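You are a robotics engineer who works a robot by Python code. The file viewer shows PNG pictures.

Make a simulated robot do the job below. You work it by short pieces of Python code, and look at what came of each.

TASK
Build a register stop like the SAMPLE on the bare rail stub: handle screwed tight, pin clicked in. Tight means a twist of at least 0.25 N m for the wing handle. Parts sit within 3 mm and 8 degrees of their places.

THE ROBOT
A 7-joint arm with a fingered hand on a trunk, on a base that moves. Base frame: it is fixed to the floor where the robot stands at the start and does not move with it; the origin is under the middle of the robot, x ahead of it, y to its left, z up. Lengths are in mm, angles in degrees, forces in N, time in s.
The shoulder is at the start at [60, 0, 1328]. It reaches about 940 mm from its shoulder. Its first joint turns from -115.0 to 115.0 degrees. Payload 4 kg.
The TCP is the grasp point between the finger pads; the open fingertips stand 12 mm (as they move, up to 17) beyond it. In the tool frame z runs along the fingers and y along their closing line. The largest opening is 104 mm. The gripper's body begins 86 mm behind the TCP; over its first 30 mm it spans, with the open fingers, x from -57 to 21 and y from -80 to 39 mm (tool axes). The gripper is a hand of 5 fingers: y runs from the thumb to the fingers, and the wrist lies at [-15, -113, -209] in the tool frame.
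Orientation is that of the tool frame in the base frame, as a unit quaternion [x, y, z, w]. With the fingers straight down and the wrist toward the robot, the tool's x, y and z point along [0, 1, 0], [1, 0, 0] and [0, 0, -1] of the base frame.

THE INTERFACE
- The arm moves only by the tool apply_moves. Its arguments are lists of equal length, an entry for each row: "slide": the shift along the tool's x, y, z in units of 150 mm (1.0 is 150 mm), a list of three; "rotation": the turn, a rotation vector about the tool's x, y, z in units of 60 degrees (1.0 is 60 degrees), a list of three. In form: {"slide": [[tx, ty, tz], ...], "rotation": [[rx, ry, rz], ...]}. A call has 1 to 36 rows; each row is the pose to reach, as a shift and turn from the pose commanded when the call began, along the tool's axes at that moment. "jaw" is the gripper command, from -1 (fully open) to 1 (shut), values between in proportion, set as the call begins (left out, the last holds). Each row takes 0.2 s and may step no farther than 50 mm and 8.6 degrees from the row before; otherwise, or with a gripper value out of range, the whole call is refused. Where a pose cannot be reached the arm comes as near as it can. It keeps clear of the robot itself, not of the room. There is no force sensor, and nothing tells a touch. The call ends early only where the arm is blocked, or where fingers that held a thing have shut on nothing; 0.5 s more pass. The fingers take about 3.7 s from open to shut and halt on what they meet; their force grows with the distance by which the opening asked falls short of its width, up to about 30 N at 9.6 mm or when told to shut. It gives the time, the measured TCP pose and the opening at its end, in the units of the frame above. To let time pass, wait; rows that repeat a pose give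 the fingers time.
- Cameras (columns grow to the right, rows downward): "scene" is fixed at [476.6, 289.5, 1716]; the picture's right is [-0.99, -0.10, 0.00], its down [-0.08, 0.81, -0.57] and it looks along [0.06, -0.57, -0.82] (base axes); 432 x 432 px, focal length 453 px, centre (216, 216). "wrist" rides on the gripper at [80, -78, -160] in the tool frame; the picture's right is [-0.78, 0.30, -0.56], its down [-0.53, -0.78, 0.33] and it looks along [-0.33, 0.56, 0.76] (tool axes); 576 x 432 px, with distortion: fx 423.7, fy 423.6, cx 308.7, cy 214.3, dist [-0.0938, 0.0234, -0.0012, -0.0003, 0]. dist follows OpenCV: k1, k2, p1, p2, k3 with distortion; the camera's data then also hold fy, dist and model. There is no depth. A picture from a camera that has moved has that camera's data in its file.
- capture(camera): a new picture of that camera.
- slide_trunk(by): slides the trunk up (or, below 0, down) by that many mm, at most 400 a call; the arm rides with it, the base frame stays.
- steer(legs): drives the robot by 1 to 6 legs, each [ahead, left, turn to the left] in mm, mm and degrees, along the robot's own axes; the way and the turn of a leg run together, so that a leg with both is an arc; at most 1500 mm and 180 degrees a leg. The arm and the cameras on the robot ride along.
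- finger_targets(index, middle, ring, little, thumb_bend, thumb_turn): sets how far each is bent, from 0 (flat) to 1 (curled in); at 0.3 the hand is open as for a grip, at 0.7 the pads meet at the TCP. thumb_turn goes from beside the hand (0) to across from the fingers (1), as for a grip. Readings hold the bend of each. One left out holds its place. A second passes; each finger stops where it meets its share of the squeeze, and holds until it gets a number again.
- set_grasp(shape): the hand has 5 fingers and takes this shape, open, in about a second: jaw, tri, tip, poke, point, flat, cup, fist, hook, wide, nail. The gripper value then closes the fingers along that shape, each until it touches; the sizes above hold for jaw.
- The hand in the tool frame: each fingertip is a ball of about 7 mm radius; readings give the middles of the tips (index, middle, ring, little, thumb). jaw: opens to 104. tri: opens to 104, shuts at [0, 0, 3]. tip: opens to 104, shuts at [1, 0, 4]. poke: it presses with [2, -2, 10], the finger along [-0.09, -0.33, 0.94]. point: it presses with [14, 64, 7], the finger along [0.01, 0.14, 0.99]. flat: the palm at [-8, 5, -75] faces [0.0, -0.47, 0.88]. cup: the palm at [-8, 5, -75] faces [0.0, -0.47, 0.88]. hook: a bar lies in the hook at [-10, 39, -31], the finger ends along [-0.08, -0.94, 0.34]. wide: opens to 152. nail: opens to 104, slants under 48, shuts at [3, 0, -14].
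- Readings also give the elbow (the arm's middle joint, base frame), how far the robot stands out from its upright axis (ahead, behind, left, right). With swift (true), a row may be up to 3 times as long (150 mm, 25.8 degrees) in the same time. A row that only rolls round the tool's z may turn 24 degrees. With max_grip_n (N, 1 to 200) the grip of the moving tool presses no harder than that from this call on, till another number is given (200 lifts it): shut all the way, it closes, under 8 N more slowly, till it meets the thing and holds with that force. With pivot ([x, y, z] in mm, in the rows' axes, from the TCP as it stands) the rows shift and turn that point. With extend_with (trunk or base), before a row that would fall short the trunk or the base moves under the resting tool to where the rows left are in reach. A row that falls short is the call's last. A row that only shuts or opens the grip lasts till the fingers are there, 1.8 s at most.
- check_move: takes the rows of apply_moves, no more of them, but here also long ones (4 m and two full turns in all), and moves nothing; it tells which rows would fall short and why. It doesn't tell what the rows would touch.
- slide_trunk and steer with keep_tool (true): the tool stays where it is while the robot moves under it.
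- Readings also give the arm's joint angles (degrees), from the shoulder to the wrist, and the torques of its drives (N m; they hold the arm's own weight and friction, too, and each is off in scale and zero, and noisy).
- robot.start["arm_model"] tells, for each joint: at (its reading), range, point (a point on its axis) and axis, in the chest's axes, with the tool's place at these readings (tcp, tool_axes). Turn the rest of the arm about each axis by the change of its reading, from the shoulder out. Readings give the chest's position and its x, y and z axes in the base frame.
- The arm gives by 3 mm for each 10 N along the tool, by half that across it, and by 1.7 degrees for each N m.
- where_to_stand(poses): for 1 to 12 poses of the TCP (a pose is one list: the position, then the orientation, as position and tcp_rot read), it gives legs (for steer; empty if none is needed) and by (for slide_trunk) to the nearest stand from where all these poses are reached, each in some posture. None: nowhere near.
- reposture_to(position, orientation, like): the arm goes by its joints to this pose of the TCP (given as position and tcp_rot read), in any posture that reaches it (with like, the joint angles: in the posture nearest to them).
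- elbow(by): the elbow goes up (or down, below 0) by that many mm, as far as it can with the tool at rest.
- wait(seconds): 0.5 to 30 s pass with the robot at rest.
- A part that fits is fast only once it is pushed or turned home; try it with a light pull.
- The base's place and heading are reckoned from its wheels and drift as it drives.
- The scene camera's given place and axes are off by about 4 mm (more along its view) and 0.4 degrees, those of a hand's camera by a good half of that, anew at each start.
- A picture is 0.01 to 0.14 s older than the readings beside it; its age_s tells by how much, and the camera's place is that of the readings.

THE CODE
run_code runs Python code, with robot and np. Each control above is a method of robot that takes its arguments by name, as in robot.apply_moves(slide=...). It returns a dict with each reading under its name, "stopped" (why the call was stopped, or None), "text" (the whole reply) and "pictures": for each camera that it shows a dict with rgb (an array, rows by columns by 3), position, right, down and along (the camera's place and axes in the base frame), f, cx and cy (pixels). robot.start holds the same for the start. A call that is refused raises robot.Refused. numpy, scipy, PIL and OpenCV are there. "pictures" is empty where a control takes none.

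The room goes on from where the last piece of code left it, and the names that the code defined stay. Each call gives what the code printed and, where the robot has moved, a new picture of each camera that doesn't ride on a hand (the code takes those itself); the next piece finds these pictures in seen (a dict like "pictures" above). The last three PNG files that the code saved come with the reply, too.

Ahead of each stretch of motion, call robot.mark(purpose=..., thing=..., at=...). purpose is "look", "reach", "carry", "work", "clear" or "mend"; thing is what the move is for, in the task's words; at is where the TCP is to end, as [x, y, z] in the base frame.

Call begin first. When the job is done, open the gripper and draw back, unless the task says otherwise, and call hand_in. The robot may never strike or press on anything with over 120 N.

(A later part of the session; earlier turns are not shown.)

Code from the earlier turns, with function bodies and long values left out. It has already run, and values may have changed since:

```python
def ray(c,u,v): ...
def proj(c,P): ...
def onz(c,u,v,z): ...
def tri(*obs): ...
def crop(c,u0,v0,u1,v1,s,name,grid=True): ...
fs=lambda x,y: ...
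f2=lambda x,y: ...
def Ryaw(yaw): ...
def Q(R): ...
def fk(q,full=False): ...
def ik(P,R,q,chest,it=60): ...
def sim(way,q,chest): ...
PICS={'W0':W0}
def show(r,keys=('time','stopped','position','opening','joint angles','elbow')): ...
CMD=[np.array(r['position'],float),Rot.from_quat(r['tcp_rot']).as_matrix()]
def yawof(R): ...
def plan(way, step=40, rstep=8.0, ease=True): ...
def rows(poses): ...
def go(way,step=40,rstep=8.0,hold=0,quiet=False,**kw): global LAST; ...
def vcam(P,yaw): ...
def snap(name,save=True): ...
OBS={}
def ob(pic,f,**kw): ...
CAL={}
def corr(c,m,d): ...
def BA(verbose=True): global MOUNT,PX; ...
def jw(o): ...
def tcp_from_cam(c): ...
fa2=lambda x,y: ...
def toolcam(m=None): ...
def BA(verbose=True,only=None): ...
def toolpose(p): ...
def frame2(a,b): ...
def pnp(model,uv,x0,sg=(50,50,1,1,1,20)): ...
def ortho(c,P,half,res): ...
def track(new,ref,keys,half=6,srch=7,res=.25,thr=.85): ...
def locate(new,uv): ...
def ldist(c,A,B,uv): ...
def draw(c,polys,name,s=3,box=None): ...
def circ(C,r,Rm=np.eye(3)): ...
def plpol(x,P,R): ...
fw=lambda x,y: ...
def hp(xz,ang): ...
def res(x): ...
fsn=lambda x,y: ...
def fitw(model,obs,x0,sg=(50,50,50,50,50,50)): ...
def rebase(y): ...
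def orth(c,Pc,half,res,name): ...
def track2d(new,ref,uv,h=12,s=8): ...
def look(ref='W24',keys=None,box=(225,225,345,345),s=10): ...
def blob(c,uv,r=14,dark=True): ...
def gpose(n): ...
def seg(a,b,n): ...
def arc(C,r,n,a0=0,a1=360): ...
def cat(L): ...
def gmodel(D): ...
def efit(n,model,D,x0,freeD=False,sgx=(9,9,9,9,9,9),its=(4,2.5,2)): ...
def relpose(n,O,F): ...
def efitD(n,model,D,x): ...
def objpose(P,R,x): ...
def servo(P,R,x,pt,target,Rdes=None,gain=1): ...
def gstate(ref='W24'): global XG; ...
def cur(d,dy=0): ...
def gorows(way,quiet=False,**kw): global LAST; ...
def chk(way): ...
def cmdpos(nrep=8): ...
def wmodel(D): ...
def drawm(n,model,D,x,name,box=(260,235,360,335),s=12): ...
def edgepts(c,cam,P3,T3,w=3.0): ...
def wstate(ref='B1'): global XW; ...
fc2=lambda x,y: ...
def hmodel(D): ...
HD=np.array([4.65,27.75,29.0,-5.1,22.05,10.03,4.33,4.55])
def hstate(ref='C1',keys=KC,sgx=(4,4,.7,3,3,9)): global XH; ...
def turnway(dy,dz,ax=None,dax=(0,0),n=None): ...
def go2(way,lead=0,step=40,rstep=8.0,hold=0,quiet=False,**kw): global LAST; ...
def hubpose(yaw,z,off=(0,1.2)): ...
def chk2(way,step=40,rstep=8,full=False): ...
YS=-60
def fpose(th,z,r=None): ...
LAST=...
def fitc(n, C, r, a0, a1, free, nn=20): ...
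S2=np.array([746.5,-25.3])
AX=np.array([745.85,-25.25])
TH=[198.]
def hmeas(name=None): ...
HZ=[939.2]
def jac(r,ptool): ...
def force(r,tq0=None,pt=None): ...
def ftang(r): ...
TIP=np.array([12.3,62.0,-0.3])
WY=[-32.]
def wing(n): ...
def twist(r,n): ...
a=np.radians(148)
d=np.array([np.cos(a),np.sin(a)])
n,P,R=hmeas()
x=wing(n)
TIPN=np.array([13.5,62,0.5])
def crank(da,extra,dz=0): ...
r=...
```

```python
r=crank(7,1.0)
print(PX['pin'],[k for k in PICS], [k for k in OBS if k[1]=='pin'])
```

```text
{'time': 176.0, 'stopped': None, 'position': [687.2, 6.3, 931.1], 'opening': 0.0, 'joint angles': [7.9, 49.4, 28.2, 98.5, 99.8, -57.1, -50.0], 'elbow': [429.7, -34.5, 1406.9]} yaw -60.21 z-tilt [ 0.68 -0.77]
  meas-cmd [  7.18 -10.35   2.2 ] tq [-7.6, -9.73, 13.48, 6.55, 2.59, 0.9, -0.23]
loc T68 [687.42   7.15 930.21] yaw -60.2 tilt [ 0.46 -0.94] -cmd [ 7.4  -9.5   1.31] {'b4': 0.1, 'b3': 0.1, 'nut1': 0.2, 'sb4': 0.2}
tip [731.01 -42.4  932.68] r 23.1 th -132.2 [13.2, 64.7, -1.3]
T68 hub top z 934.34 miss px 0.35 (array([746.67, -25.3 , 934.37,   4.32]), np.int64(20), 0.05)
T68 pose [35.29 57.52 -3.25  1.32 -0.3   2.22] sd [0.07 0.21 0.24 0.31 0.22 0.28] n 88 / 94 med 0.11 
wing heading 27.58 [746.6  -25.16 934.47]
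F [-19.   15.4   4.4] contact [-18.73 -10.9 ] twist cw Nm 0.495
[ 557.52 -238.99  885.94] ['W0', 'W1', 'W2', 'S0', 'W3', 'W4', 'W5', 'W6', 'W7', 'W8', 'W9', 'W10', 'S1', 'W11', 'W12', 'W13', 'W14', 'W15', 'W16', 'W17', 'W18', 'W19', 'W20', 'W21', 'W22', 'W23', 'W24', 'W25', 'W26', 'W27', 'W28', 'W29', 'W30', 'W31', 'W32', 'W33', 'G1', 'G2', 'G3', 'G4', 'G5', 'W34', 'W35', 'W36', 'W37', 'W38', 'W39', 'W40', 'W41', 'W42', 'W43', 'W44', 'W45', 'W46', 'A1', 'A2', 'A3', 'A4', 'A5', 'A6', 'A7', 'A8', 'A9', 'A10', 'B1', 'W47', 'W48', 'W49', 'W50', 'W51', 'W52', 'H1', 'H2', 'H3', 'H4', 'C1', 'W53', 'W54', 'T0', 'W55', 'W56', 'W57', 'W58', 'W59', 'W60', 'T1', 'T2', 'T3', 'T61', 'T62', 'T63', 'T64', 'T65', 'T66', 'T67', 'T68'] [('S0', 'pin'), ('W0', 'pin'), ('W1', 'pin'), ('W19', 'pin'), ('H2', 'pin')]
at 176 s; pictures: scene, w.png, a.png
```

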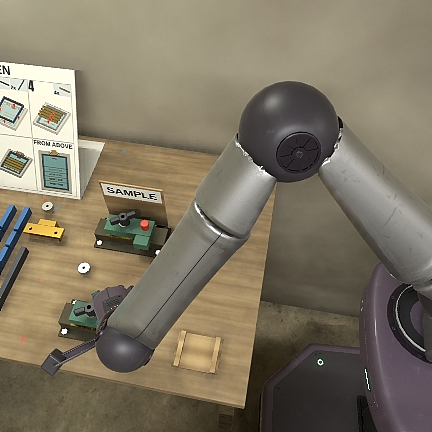

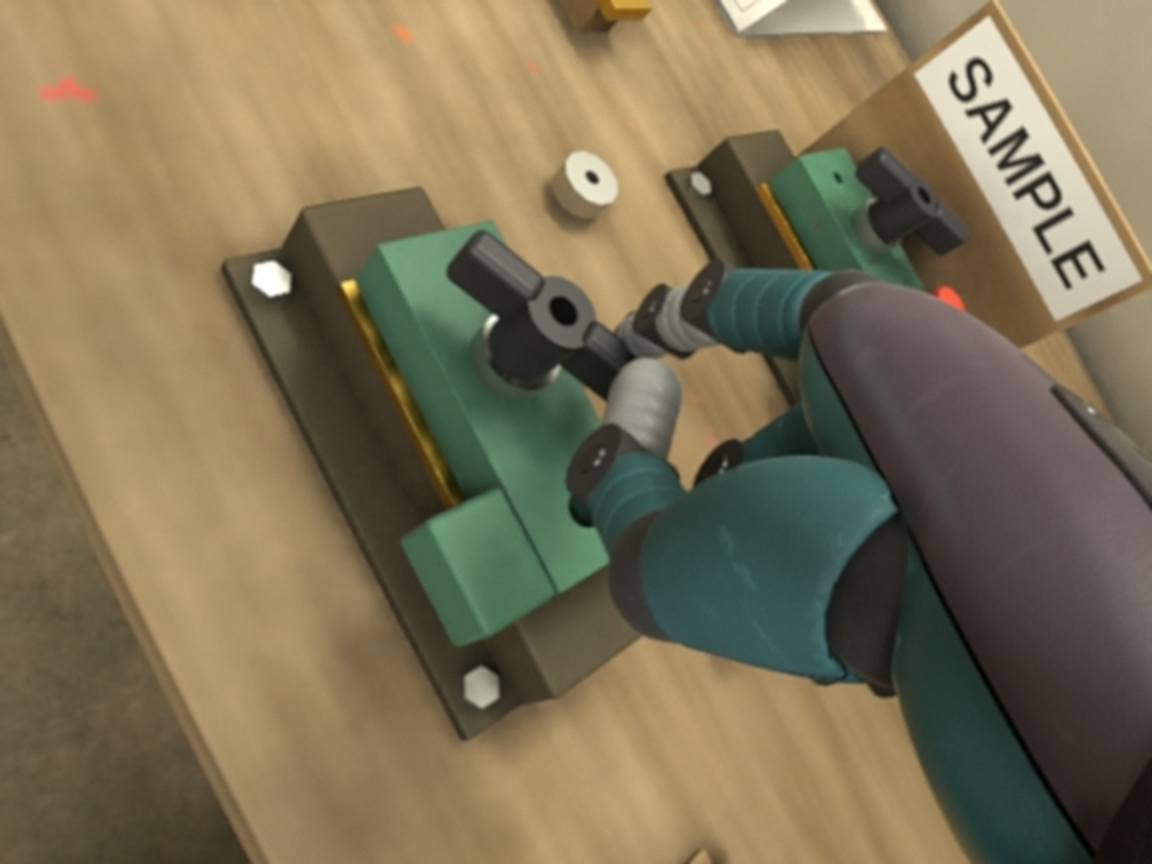

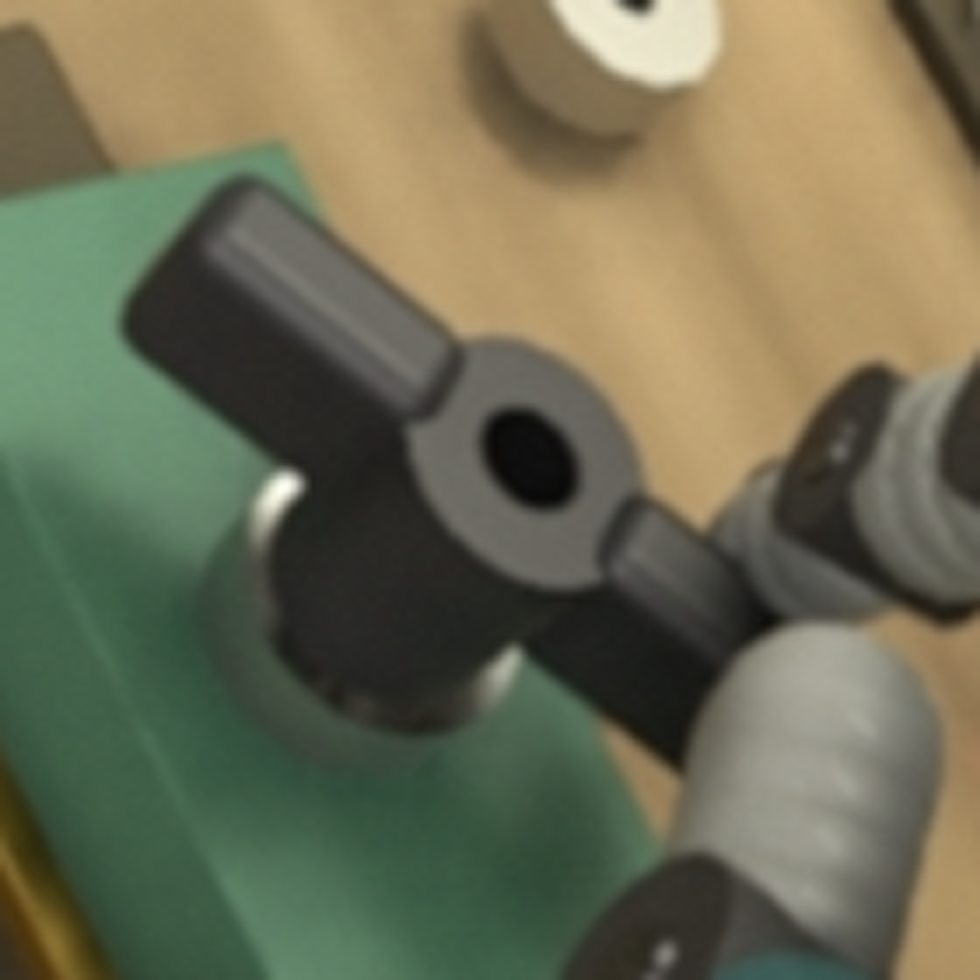

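```python
w=[cur([8.5,-13,1]),cur([9.5,-15,12]),(np.array([683,-4,968.]),-62)]
PIN=PX['pin'].copy()
w2=[(np.array([620,-130,962.]),-90),(np.r_[PIN[:2],912],-115)]
if chk2(w+w2+[(np.r_[PIN[:2],880],-115)]):
    robot.mark(purpose='clear',thing='wing handle',at=[683,-4,968])
    r=go2(w,step=12)
    robot.mark(purpose='reach',thing='pin',at=[557.5,-239,884])
    r=robot.set_grasp(shape='tri');LAST=r;print(r['fingertips'],r['joint torques'])
    HZ[0]=934.5;n,P,R=hmeas();wing(n)
```

```text
11 every row is in reach
{'time': 177.8, 'stopped': None, 'position': [683.4, -4.6, 968.5], 'opening': 96.0, 'joint angles': [10.9, 44.8, 30.1, 98.8, 104.7, -58.6, -55.2], 'elbow': [409.5, -47.8, 1426.6]} yaw -61.87 z-tilt [ 0.06 -0.69]
  meas-cmd [ 0.4 -0.6  0.5] tq [-0.09, -13.64, 4.11, -7.53, -0.28, -0.26, 0.02]
[[9.6, 58.8, 2.9], [-9.5, 56.3, 4.0], [-24.9, -9.9, -58.0], [-35.7, -8.1, -62.3], [0.3, -56.8, 3.7]] [-0.29, -13.3, 3.72, -7.49, -0.33, -0.2, 0.03]
loc T69 [682.86  -4.43 967.69] yaw -61.86 tilt [-0.   -0.56] -cmd [-0.14 -0.43 -0.31] {'b4': 0.1, 'b3': 0.1, 'nb': 0.1, 'nut1': 0.1, 'sb4': 0.2}
tip [719.06 -51.77 965.26] r 38.1 th -136.0 [9.6, 58.8, 2.9]
T69 hub top z 934.76 miss px 0.13 (array([746.57, -25.3 , 934.83,   4.31]), np.int64(20), 0.01)
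T69 pose [46.44 48.25 33.29  0.65  0.17  0.22] sd [0.05 0.18 0.27 0.27 0.18 0.2 ] n 85 / 94 med 0.1 
wing heading 27.93 [746.56 -25.39 934.61]
at 179 s; pictures: scene, w.png, a.png
```

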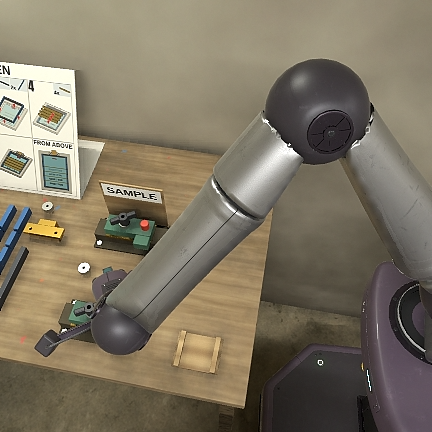

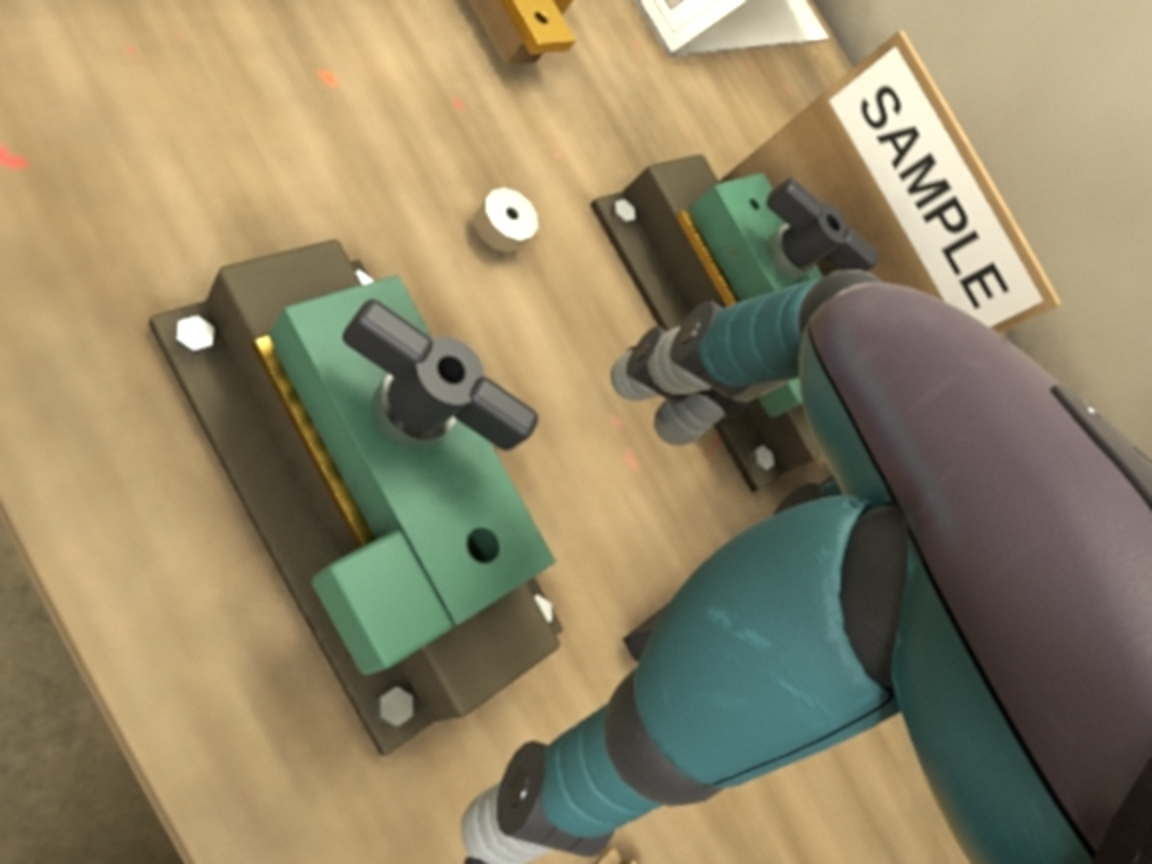

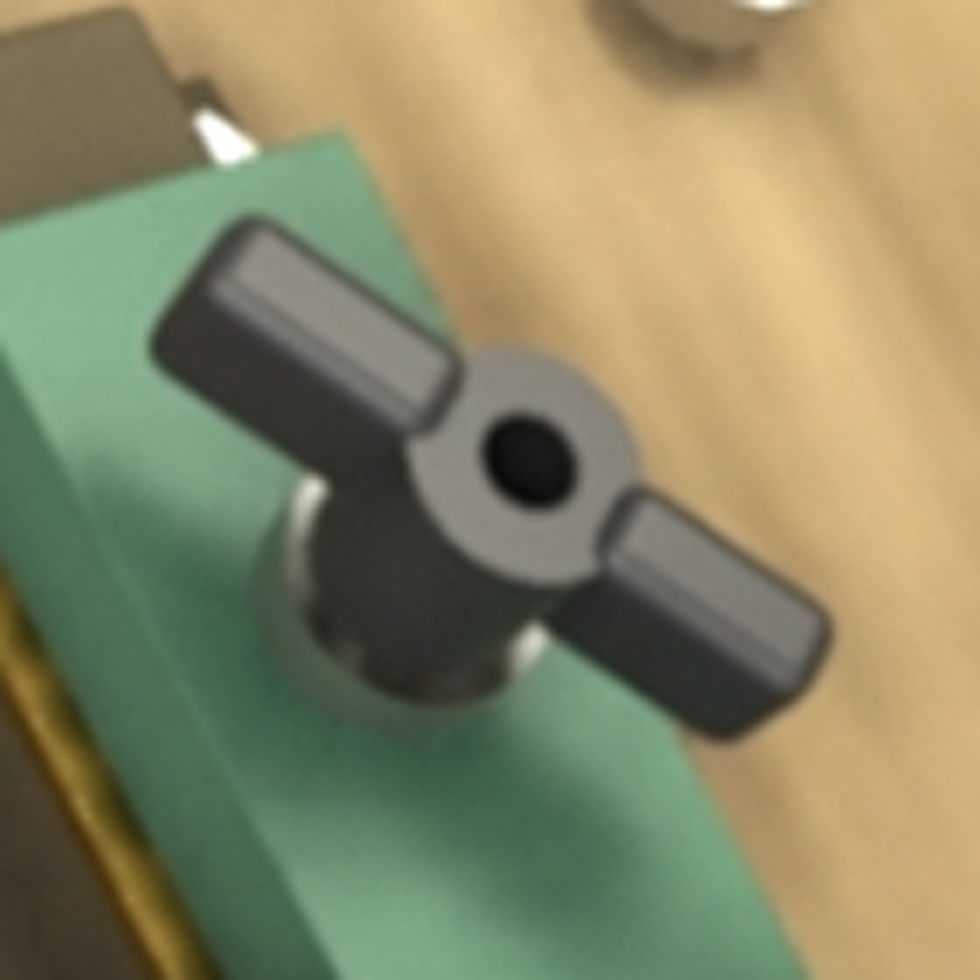

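```python
print('hole',fitc('T69',PX['nb'],5.5,0,360,[0,1,3]))
if chk2(w2):
    r=go2(w2,jaw=jw(40));print(r['fingertips'])
    c=snap('P1');f=crop(c,200,215,360,375,7,'a.png')
```

```text
hole (array([700.5 , -20.71, 904.74,   5.54]), np.int64(20), 0.03)
8 every row is in reach
{'time': 183.1, 'stopped': None, 'position': [556.9, -242.4, 912.5], 'opening': 39.7, 'joint angles': [30.8, 48.2, 17.6, 101.1, 117.1, -58.9, -35.9], 'elbow': [392.4, -135.1, 1412.1]} yaw -115.07 z-tilt [ 0.42 -0.21]
  meas-cmd [-0.62 -3.41  0.5 ] tq [0.17, -13.26, 1.86, -6.1, -0.26, -0.34, 0.06]
[[8.1, 27.2, 4.0], [-9.4, 27.2, 3.4], [-24.9, -7.3, -54.7], [-37.3, -8.8, -61.4], [-0.5, -28.5, 4.1]]
at 183 s; pictures: scene, w.png, a.png
```

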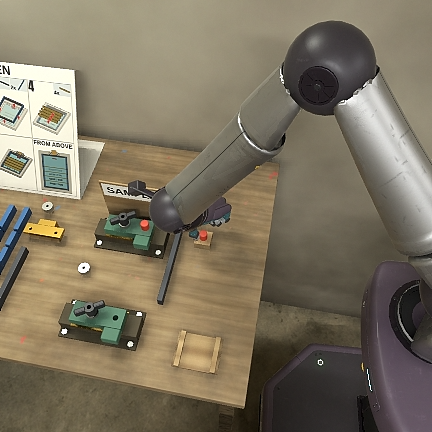

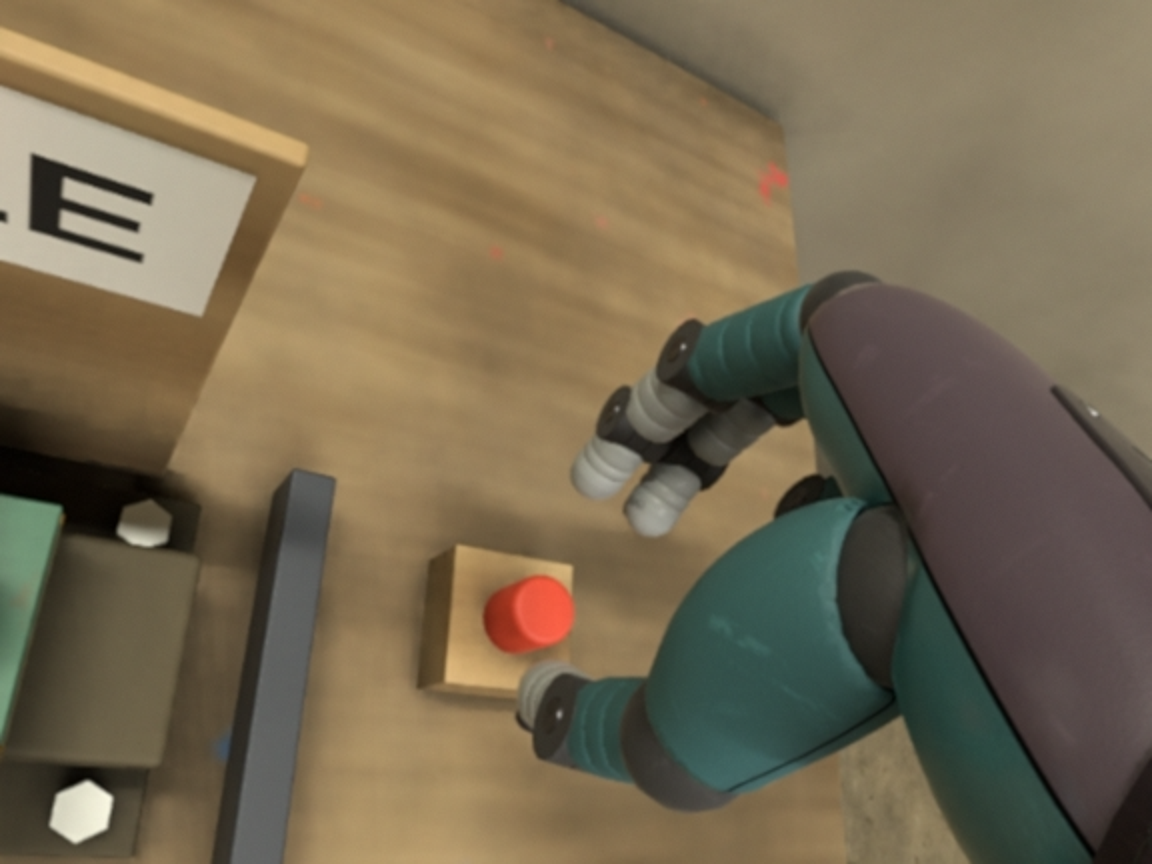

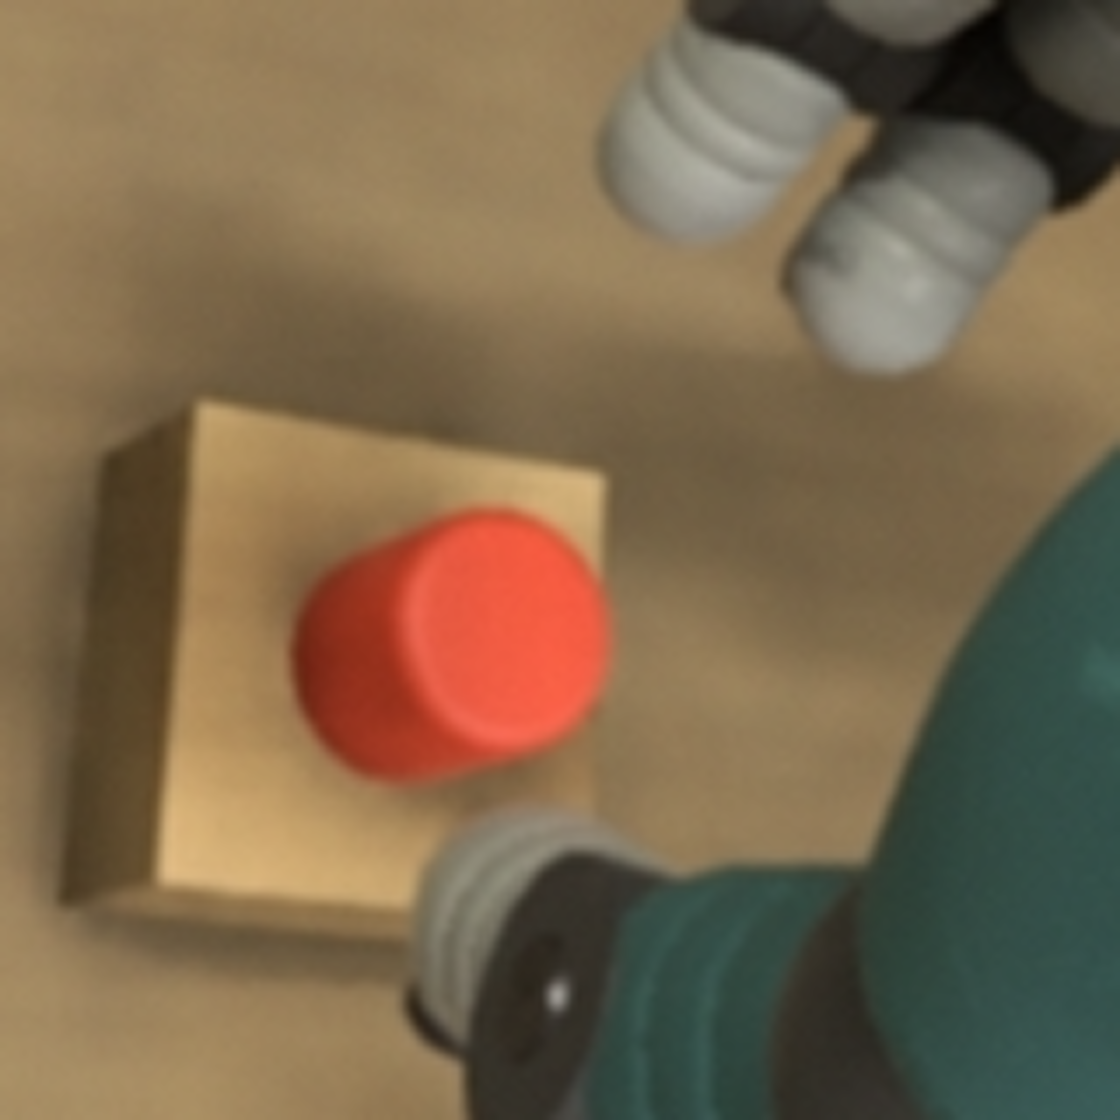

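```python
uv={'pin':f(506,629),'sb3':blob(c,f2(82,811),22,False),'red5':f2(549,43)}
P,R=locate('P1',uv);cc=CAL['P1']
B=onz(cc,*f(62,905),849.3);print('holder foot',B,[(z,onz(cc,*f(158,884),z)) for z in (867,869,871)])
for u in ((198,402),(607,473),(158,884)):print(onz(cc,*f(*u),869.5))
print('top',fitc('P1',PIN-[0,0,.5],9,110,280,[0,1,3]))
z,_,_=fitc('P1',PIN-[0,0,.5],9,110,280,[0,1,3])
print('bot',fitc('P1',np.r_[z[:2],870],z[3],-60,100,[2]),fitc('P1',np.r_[z[:2],870],z[3],-70,110,[0,1,3]))
print('pin in tool',R.T@(PIN-P))
```

```text
loc P1 [ 557.73 -240.93  910.84] yaw -115.01 tilt [ 0.29 -0.21] -cmd [ 0.21 -1.95 -1.16] {'pin': 0.4, 'sb3': 0.2, 'red5': 0.2}
holder foot [ 576.39 -223.11  849.3 ] [(867, array([ 575.97, -222.98,  867.  ])), (869, array([ 576.81, -222.78,  869.  ])), (871, array([ 577.65, -222.58,  871.  ]))]
[ 573.99 -258.18  869.5 ]
[ 538.16 -255.39  869.5 ]
[ 577.02 -222.73  869.5 ]
top (array([ 557.39, -239.44,  885.44,    8.81]), np.int64(17), 0.05)
bot (array([ 557.39, -239.44,  868.37,    8.81]), np.int64(20), 0.1) (array([ 557.91, -239.03,  870.  ,    8.98]), np.int64(20), 0.06)
pin in tool [-1.17 -1.7  24.9 ]
at 183 s; pictures: none, as the robot has not moved
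```

```python
for k,v in uv.items(): OBS['P1',k]=tuple(v)
PINC=np.array([557.45,-239.3,885.9])
tgt=PINC-R@[-0.5,1.5,1.5];d=tgt-P;print(d)
w=[cur([d[0],d[1],d[2]*0.5]),cur(d)]
if chk2(w):
    r=go2(w,step=14,jaw=jw(28));print(r['fingertips'])
    c=snap('P2',False);P,R=locate('P2',track('P2','P1',['pin','sb3','red5'],half=10));print('pin in tool',R.T@(PINC-P))
    f=crop(c,200,215,360,375,7,'a.png')
```

```text
[  0.8    2.78 -23.44]
1 every row is in reach
{'time': 184.1, 'stopped': None, 'position': [556.1, -238.2, 888.0], 'opening': 28.0, 'joint angles': [29.6, 51.5, 16.6, 100.5, 115.3, -57.6, -32.9], 'elbow': [402.9, -136.1, 1397.3]} yaw -114.96 z-tilt [ 0.31 -0.19]
  meas-cmd [-2.22 -2.   -0.56] tq [-0.13, -13.3, 2.17, -5.36, -0.22, -0.29, 0.06]
[[9.4, 20.8, 4.1], [-8.2, 21.2, 4.8], [-24.9, -7.3, -54.7], [-36.7, -8.0, -62.0], [-0.2, -20.8, 3.2]]
loc P2 [ 557.79 -237.22  887.82] yaw -114.96 tilt [ 0.22 -0.11] -cmd [-0.53 -1.02 -0.74] {'sb3': 0.0}
pin in tool [0.56 2.03 1.92]
at 184 s; pictures: scene, a.png
```

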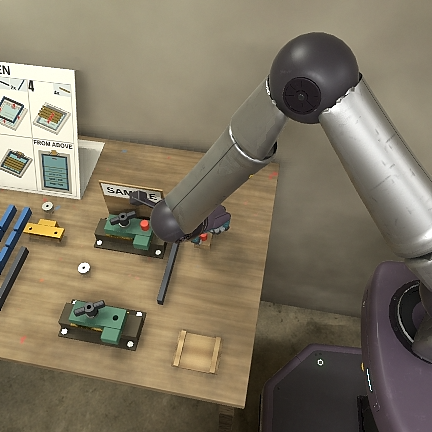

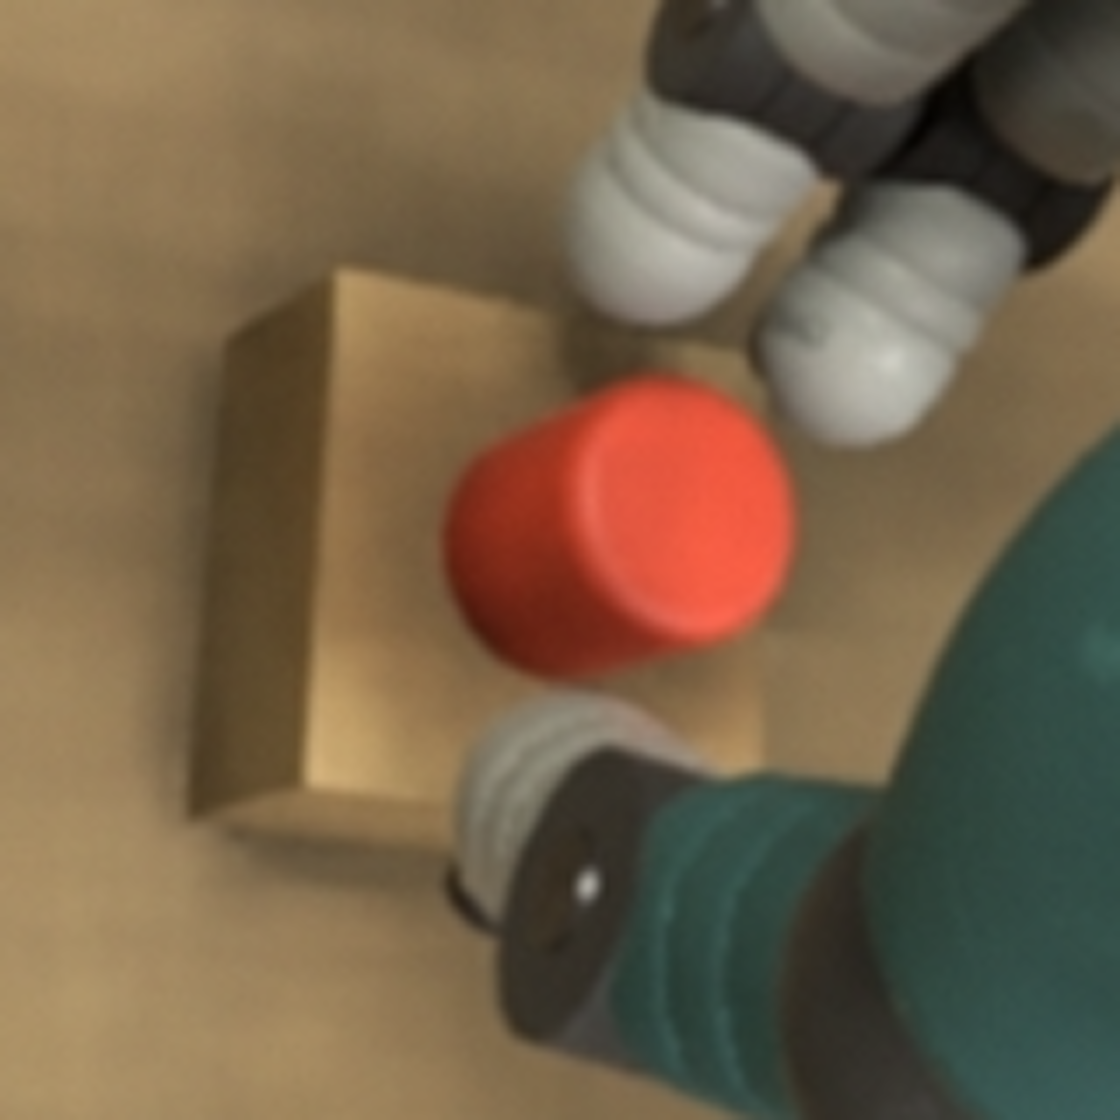

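```python
uv=track('P2','P1',['sb3'],half=10);uv['pin']=f(684,509)
P,R=locate('P2',uv);print('pin in tool',R.T@(PINC-P))
d=PINC-R@[-0.1,1.8,-1.7]-P;print(d)
r=go2([cur(d)])
r=go2([cur([0,0,0])],jaw=1,max_grip_n=15);print(r['fingertips'])
c=snap('P3',False);f=crop(c,200,215,360,375,7,'a.png')
```

```text
loc P2 [ 557.72 -237.19  886.26] yaw -114.96 tilt [ 0.23 -0.11] -cmd [-0.6  -0.99 -2.3 ] {'sb3': 0.1, 'pin': 0.1}
pin in tool [0.64 2.03 0.36]
[ 0.58 -0.52 -2.06]
{'time': 184.8, 'stopped': None, 'position': [558.9, -236.9, 885.5], 'opening': 28.4, 'joint angles': [29.5, 51.8, 16.6, 100.3, 115.3, -57.6, -32.9], 'elbow': [408.0, -134.7, 1391.2]} yaw -114.96 z-tilt [ 0.31 -0.19]
  meas-cmd [-0.   -0.18 -1.  ] tq [-0.51, -13.43, 1.8, -5.89, -0.24, -0.31, 0.07]
{'time': 186.5, 'stopped': None, 'position': [559.0, -237.3, 885.7], 'opening': 12.2, 'joint angles': [29.5, 51.8, 16.6, 100.3, 115.2, -57.6, -32.9], 'elbow': [408.0, -134.7, 1391.2]} yaw -114.96 z-tilt [ 0.31 -0.19]
  meas-cmd [ 0.1  -0.58 -0.8 ] tq [-0.32, -13.93, 2.4, -5.5, -0.11, -0.34, 0.02]
[[9.0, 9.6, 3.5], [-9.4, 11.4, 2.4], [-25.6, -6.6, -60.8], [-36.3, -8.0, -66.6], [-0.2, -13.0, 2.1]]
at 186 s; pictures: scene, a.png
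```

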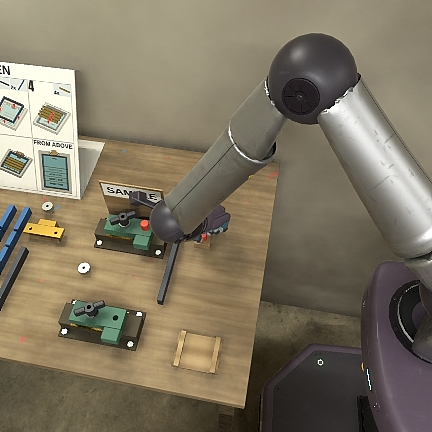

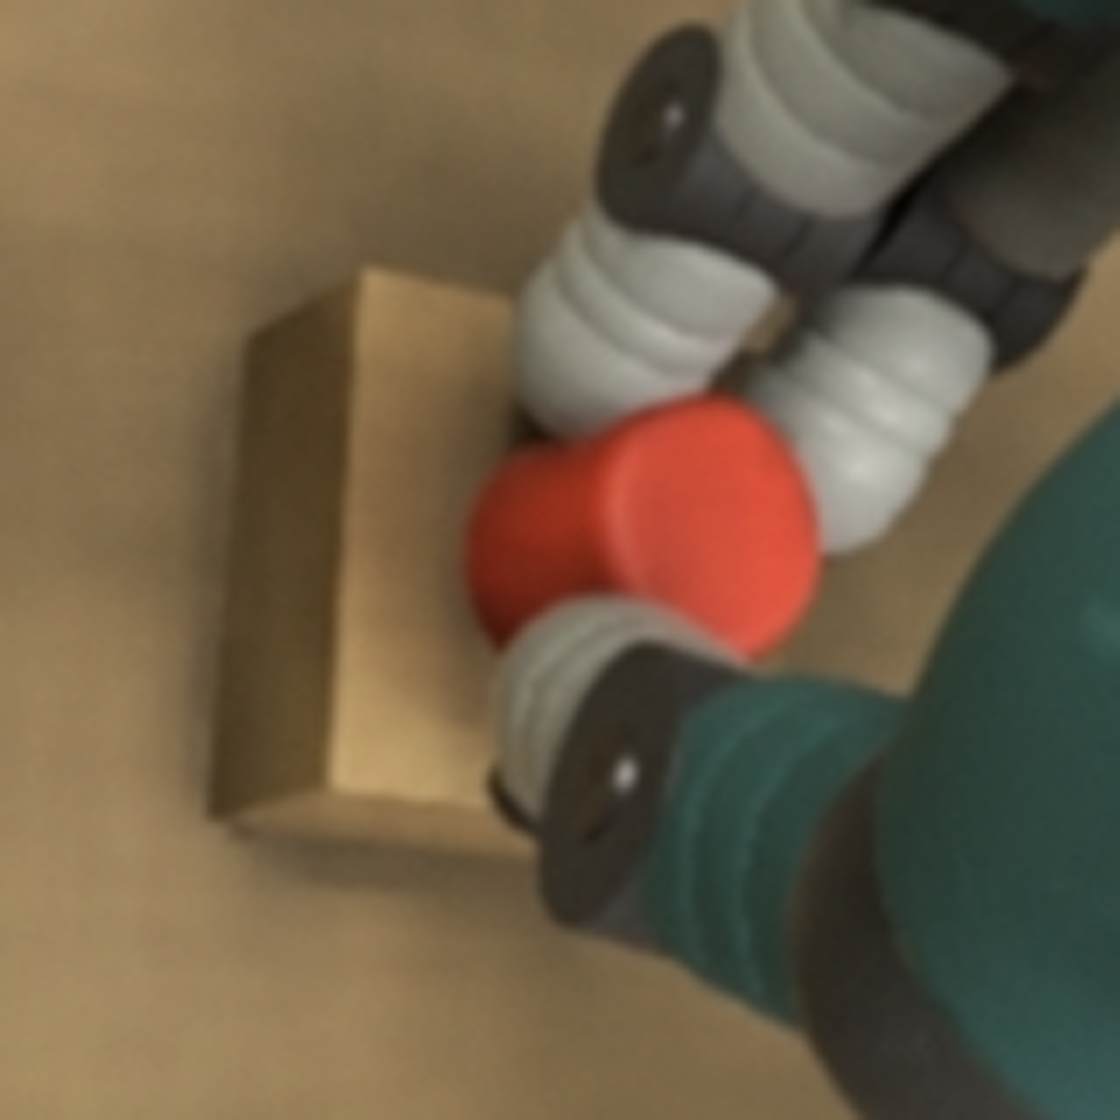

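```python
robot.mark(purpose='carry',thing='pin',at=[701.0,-19.5,921.0])
w=[cur([0,0,z]) for z in (3,9,17,27,38,45)]
if chk2(w):
    r=gorows(w);print(r['fingertips'])
    c=snap('P4');f=crop(c,220,235,340,355,9,'a.png')
```

```text
2 every row is in reach
{'time': 188.2, 'stopped': None, 'position': [558.2, -236.8, 931.4], 'opening': 12.1, 'joint angles': [31.0, 45.7, 18.8, 101.5, 118.6, -60.8, -37.5], 'elbow': [382.4, -130.3, 1424.2]} yaw -114.96 z-tilt [ 0.31 -0.19]
  meas-cmd [-0.7  -0.08 -0.1 ] tq [0.34, -13.5, 2.75, -6.82, -0.15, -0.39, 0.01]
[[9.0, 9.6, 3.5], [-9.4, 11.4, 2.4], [-25.2, -4.8, -64.7], [-37.4, -6.3, -70.2], [-0.2, -13.0, 2.1]]
at 188 s; pictures: scene, w.png, a.png
```

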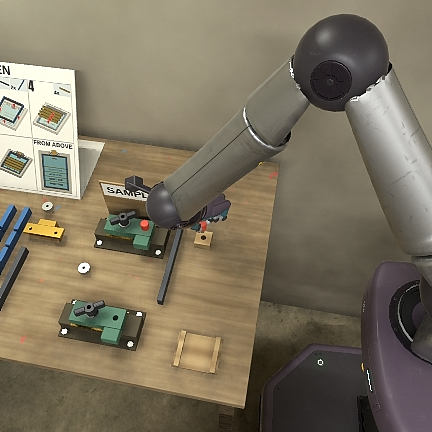

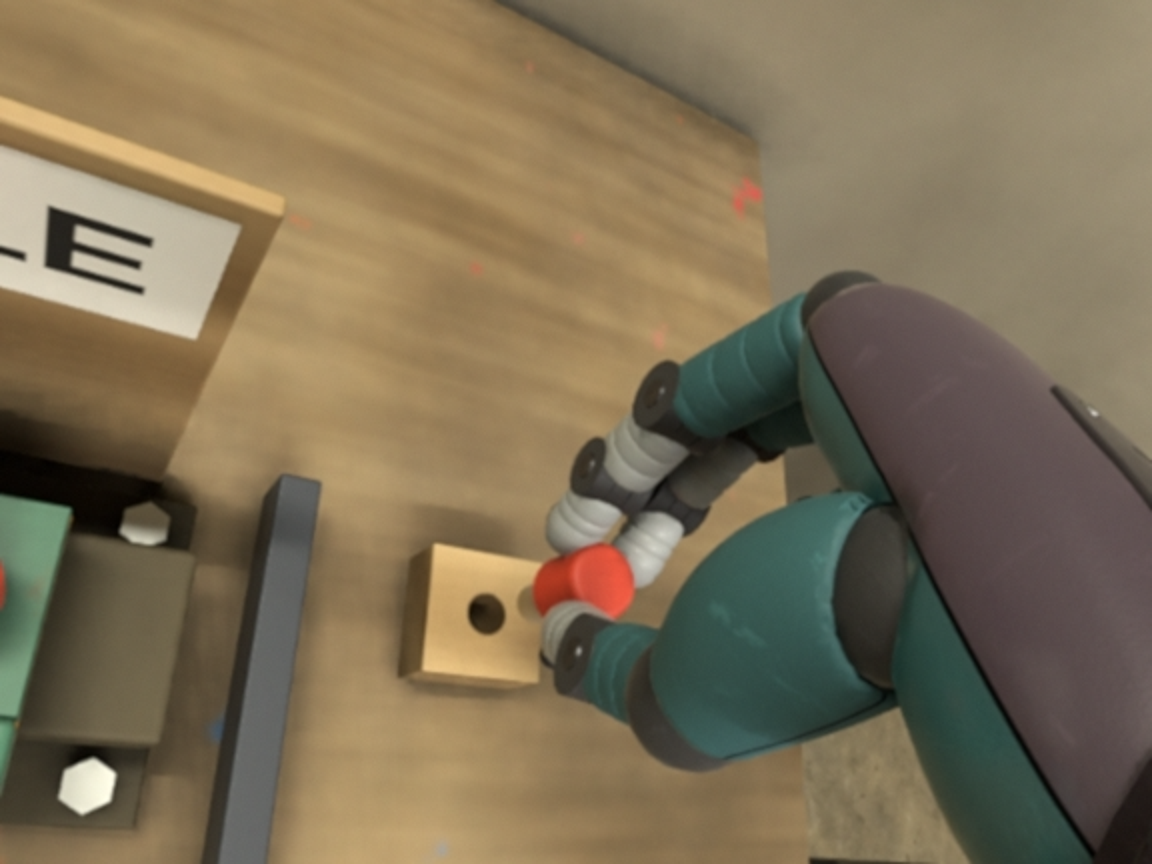

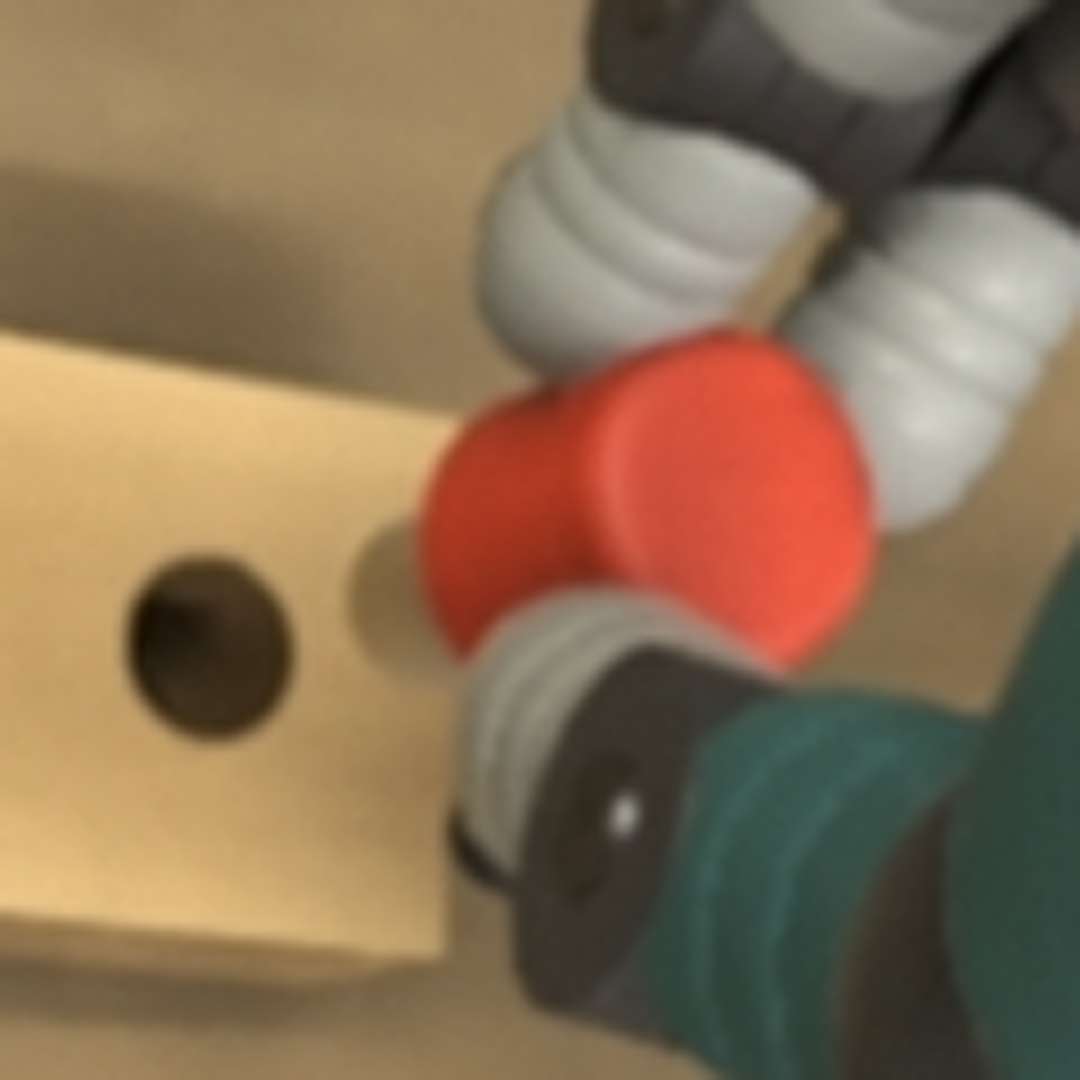

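```python
def pmodel0(D):
    rt,rb,hb=D
    return cat([arc((0,0,.6),rt,24,55,220),arc((0,0,hb),rb,24,-130,40)])
x2,D2=efit('P2',pmodel0,[8.8,8.9,15.5],[0.64,2.03,0.36,0,0,0],freeD=True,sgx=(2,2,.3,.2,.2,.01))
x1,D1=efit('P1',pmodel0,[8.8,8.9,15.5],[-1.1,-1.4,24.9,0,0,0],freeD=True,sgx=(2,2,.3,.2,.2,.01))
def pmodel1(D):
    rt,rb,hb=D
    return cat([arc((0,0,.6),rt,24,55,205),arc((0,0,hb),rb,20,-85,30)])
x3,_=efit('P3',pmodel1,D2,[0,1,-1.5,0,0,0],sgx=(2,2,.5,5,5,.01))
x4,_=efit('P4',pmodel1,D2,x3,sgx=(2,2,.5,5,5,.01))
def pmodel(D):
    rs,L=D
    return cat([pmodel1(D2),arc((0,0,L),rs,24,-130,40)])
x4b,PD=efit('P4',pmodel,[4.8,31],x4,freeD=True,sgx=(2,2,.3,5,5,.01))
drawm('P4',pmodel,PD,x4b,'a.png',box=(245,255,330,325),s=12)
sc=seen['scene'];crop(sc,185,205,225,255,18,'b.png')
```

```text
P2 pose [-0.03  2.25  0.35  0.07 -0.09  0.  ] sd [0.17 0.17 0.3  0.21 0.22 0.01] n 48 / 48 med 0.11 [ 8.15  9.49 17.15]
P1 pose [-1.55 -1.09 24.89  0.13 -0.1   0.  ] sd [0.21 0.17 0.3  0.26 0.23 0.01] n 48 / 48 med 0.1 [ 8.47  9.07 17.76]
P3 pose [-0.69  0.57 -3.29  0.46  1.42 -0.  ] sd [1.03 1.03 1.53 2.29 1.95 0.01] n 40 / 44 med 0.17 
P4 pose [-0.52  0.21 -3.41 -0.19 -0.34 -0.  ] sd [0.34 0.36 0.5  1.09 0.76 0.01] n 41 / 44 med 0.2 
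P4 pose [-0.56 -0.02 -3.44 -1.73  0.13 -0.  ] sd [0.23 0.21 0.3  0.55 0.63 0.01] n 65 / 68 med 0.11 [ 4.51 35.27]
at 188 s; pictures: a.png, b.png
```

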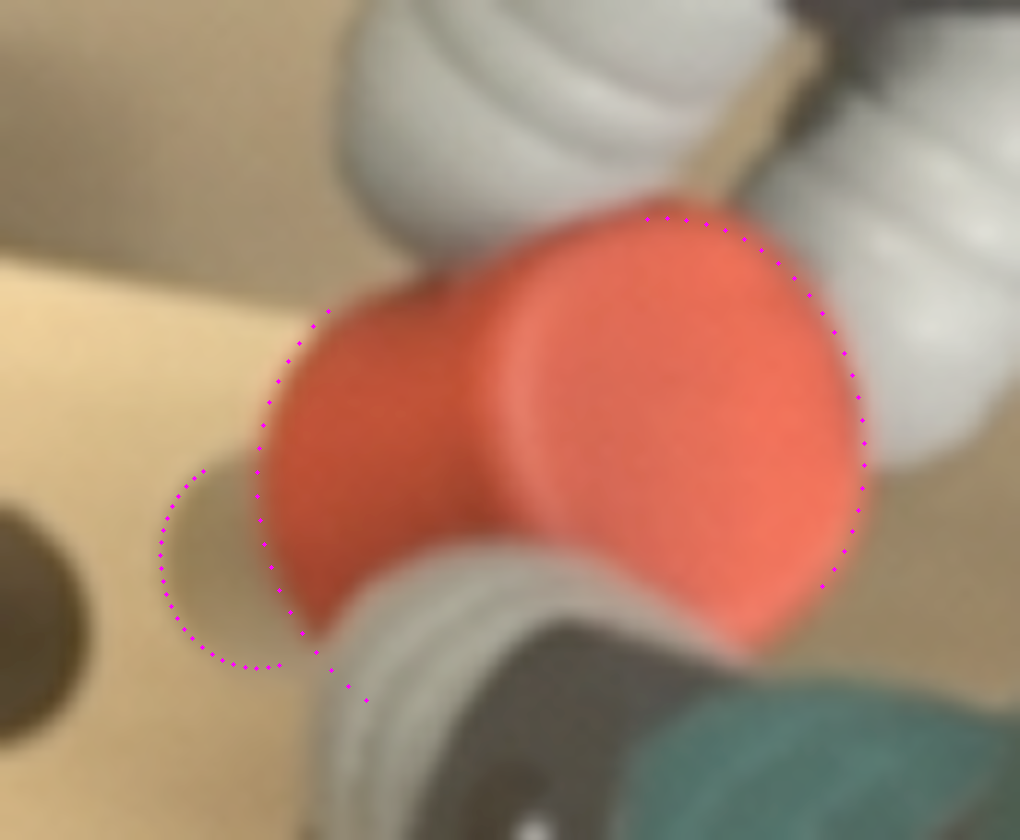

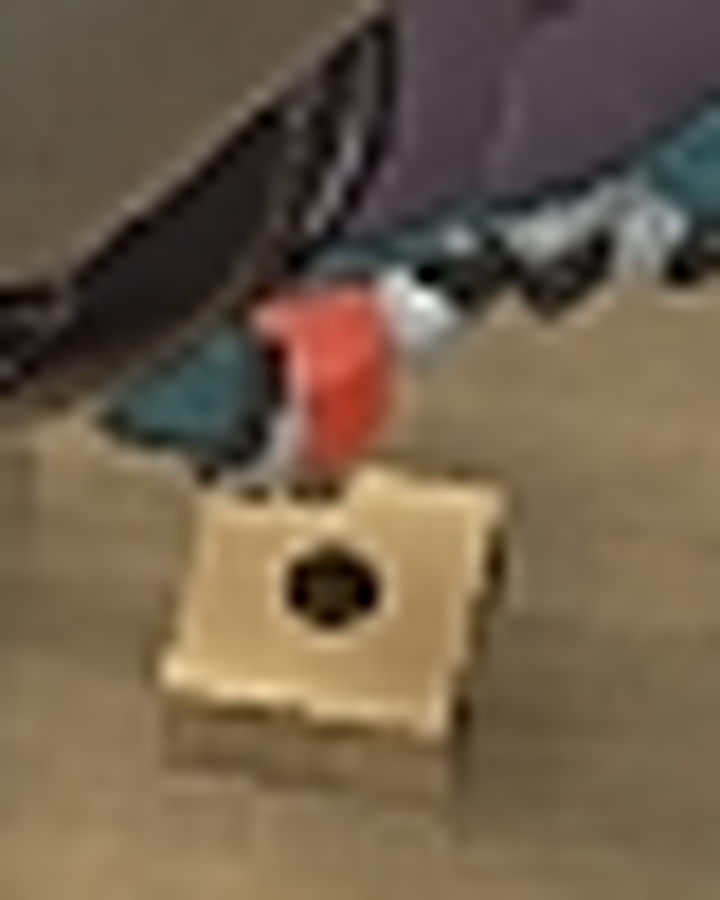

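```python
HOLE=np.array([700.45,-20.68,904.74]);PT=np.array([-0.48,1.05,31.8])
Pt=HOLE+[0,0,6]-Ryaw(-115)@PT
w=[(np.array([610,-160,957.]),-115),(Pt+[-8,-12,14],-115),(Pt,-115)]
if chk2(w+[(Pt-[0,0,30],-115)]):
    r=go2(w);print(r['fingertips'])
    c=snap('P5');f=crop(c,220,245,340,365,9,'a.png')
```

```text
9 every row is in reach
{'time': 190.5, 'stopped': None, 'position': [702.0, -19.2, 941.3], 'opening': 11.3, 'joint angles': [5.5, 61.1, 26.6, 69.4, 128.4, -86.1, -32.0], 'elbow': [469.9, -29.2, 1346.9]} yaw -114.96 z-tilt [ 0.15 -0.39]
  meas-cmd [ 0.67  0.73 -1.24] tq [-0.16, -16.11, 3.98, -8.28, -0.27, -0.31, 0.01]
[[9.4, 10.1, 3.2], [-9.4, 11.4, 2.4], [-25.7, -3.7, -66.4], [-37.4, -6.3, -70.2], [-0.2, -13.0, 2.1]]
at 190 s; pictures: scene, w.png, a.png
```

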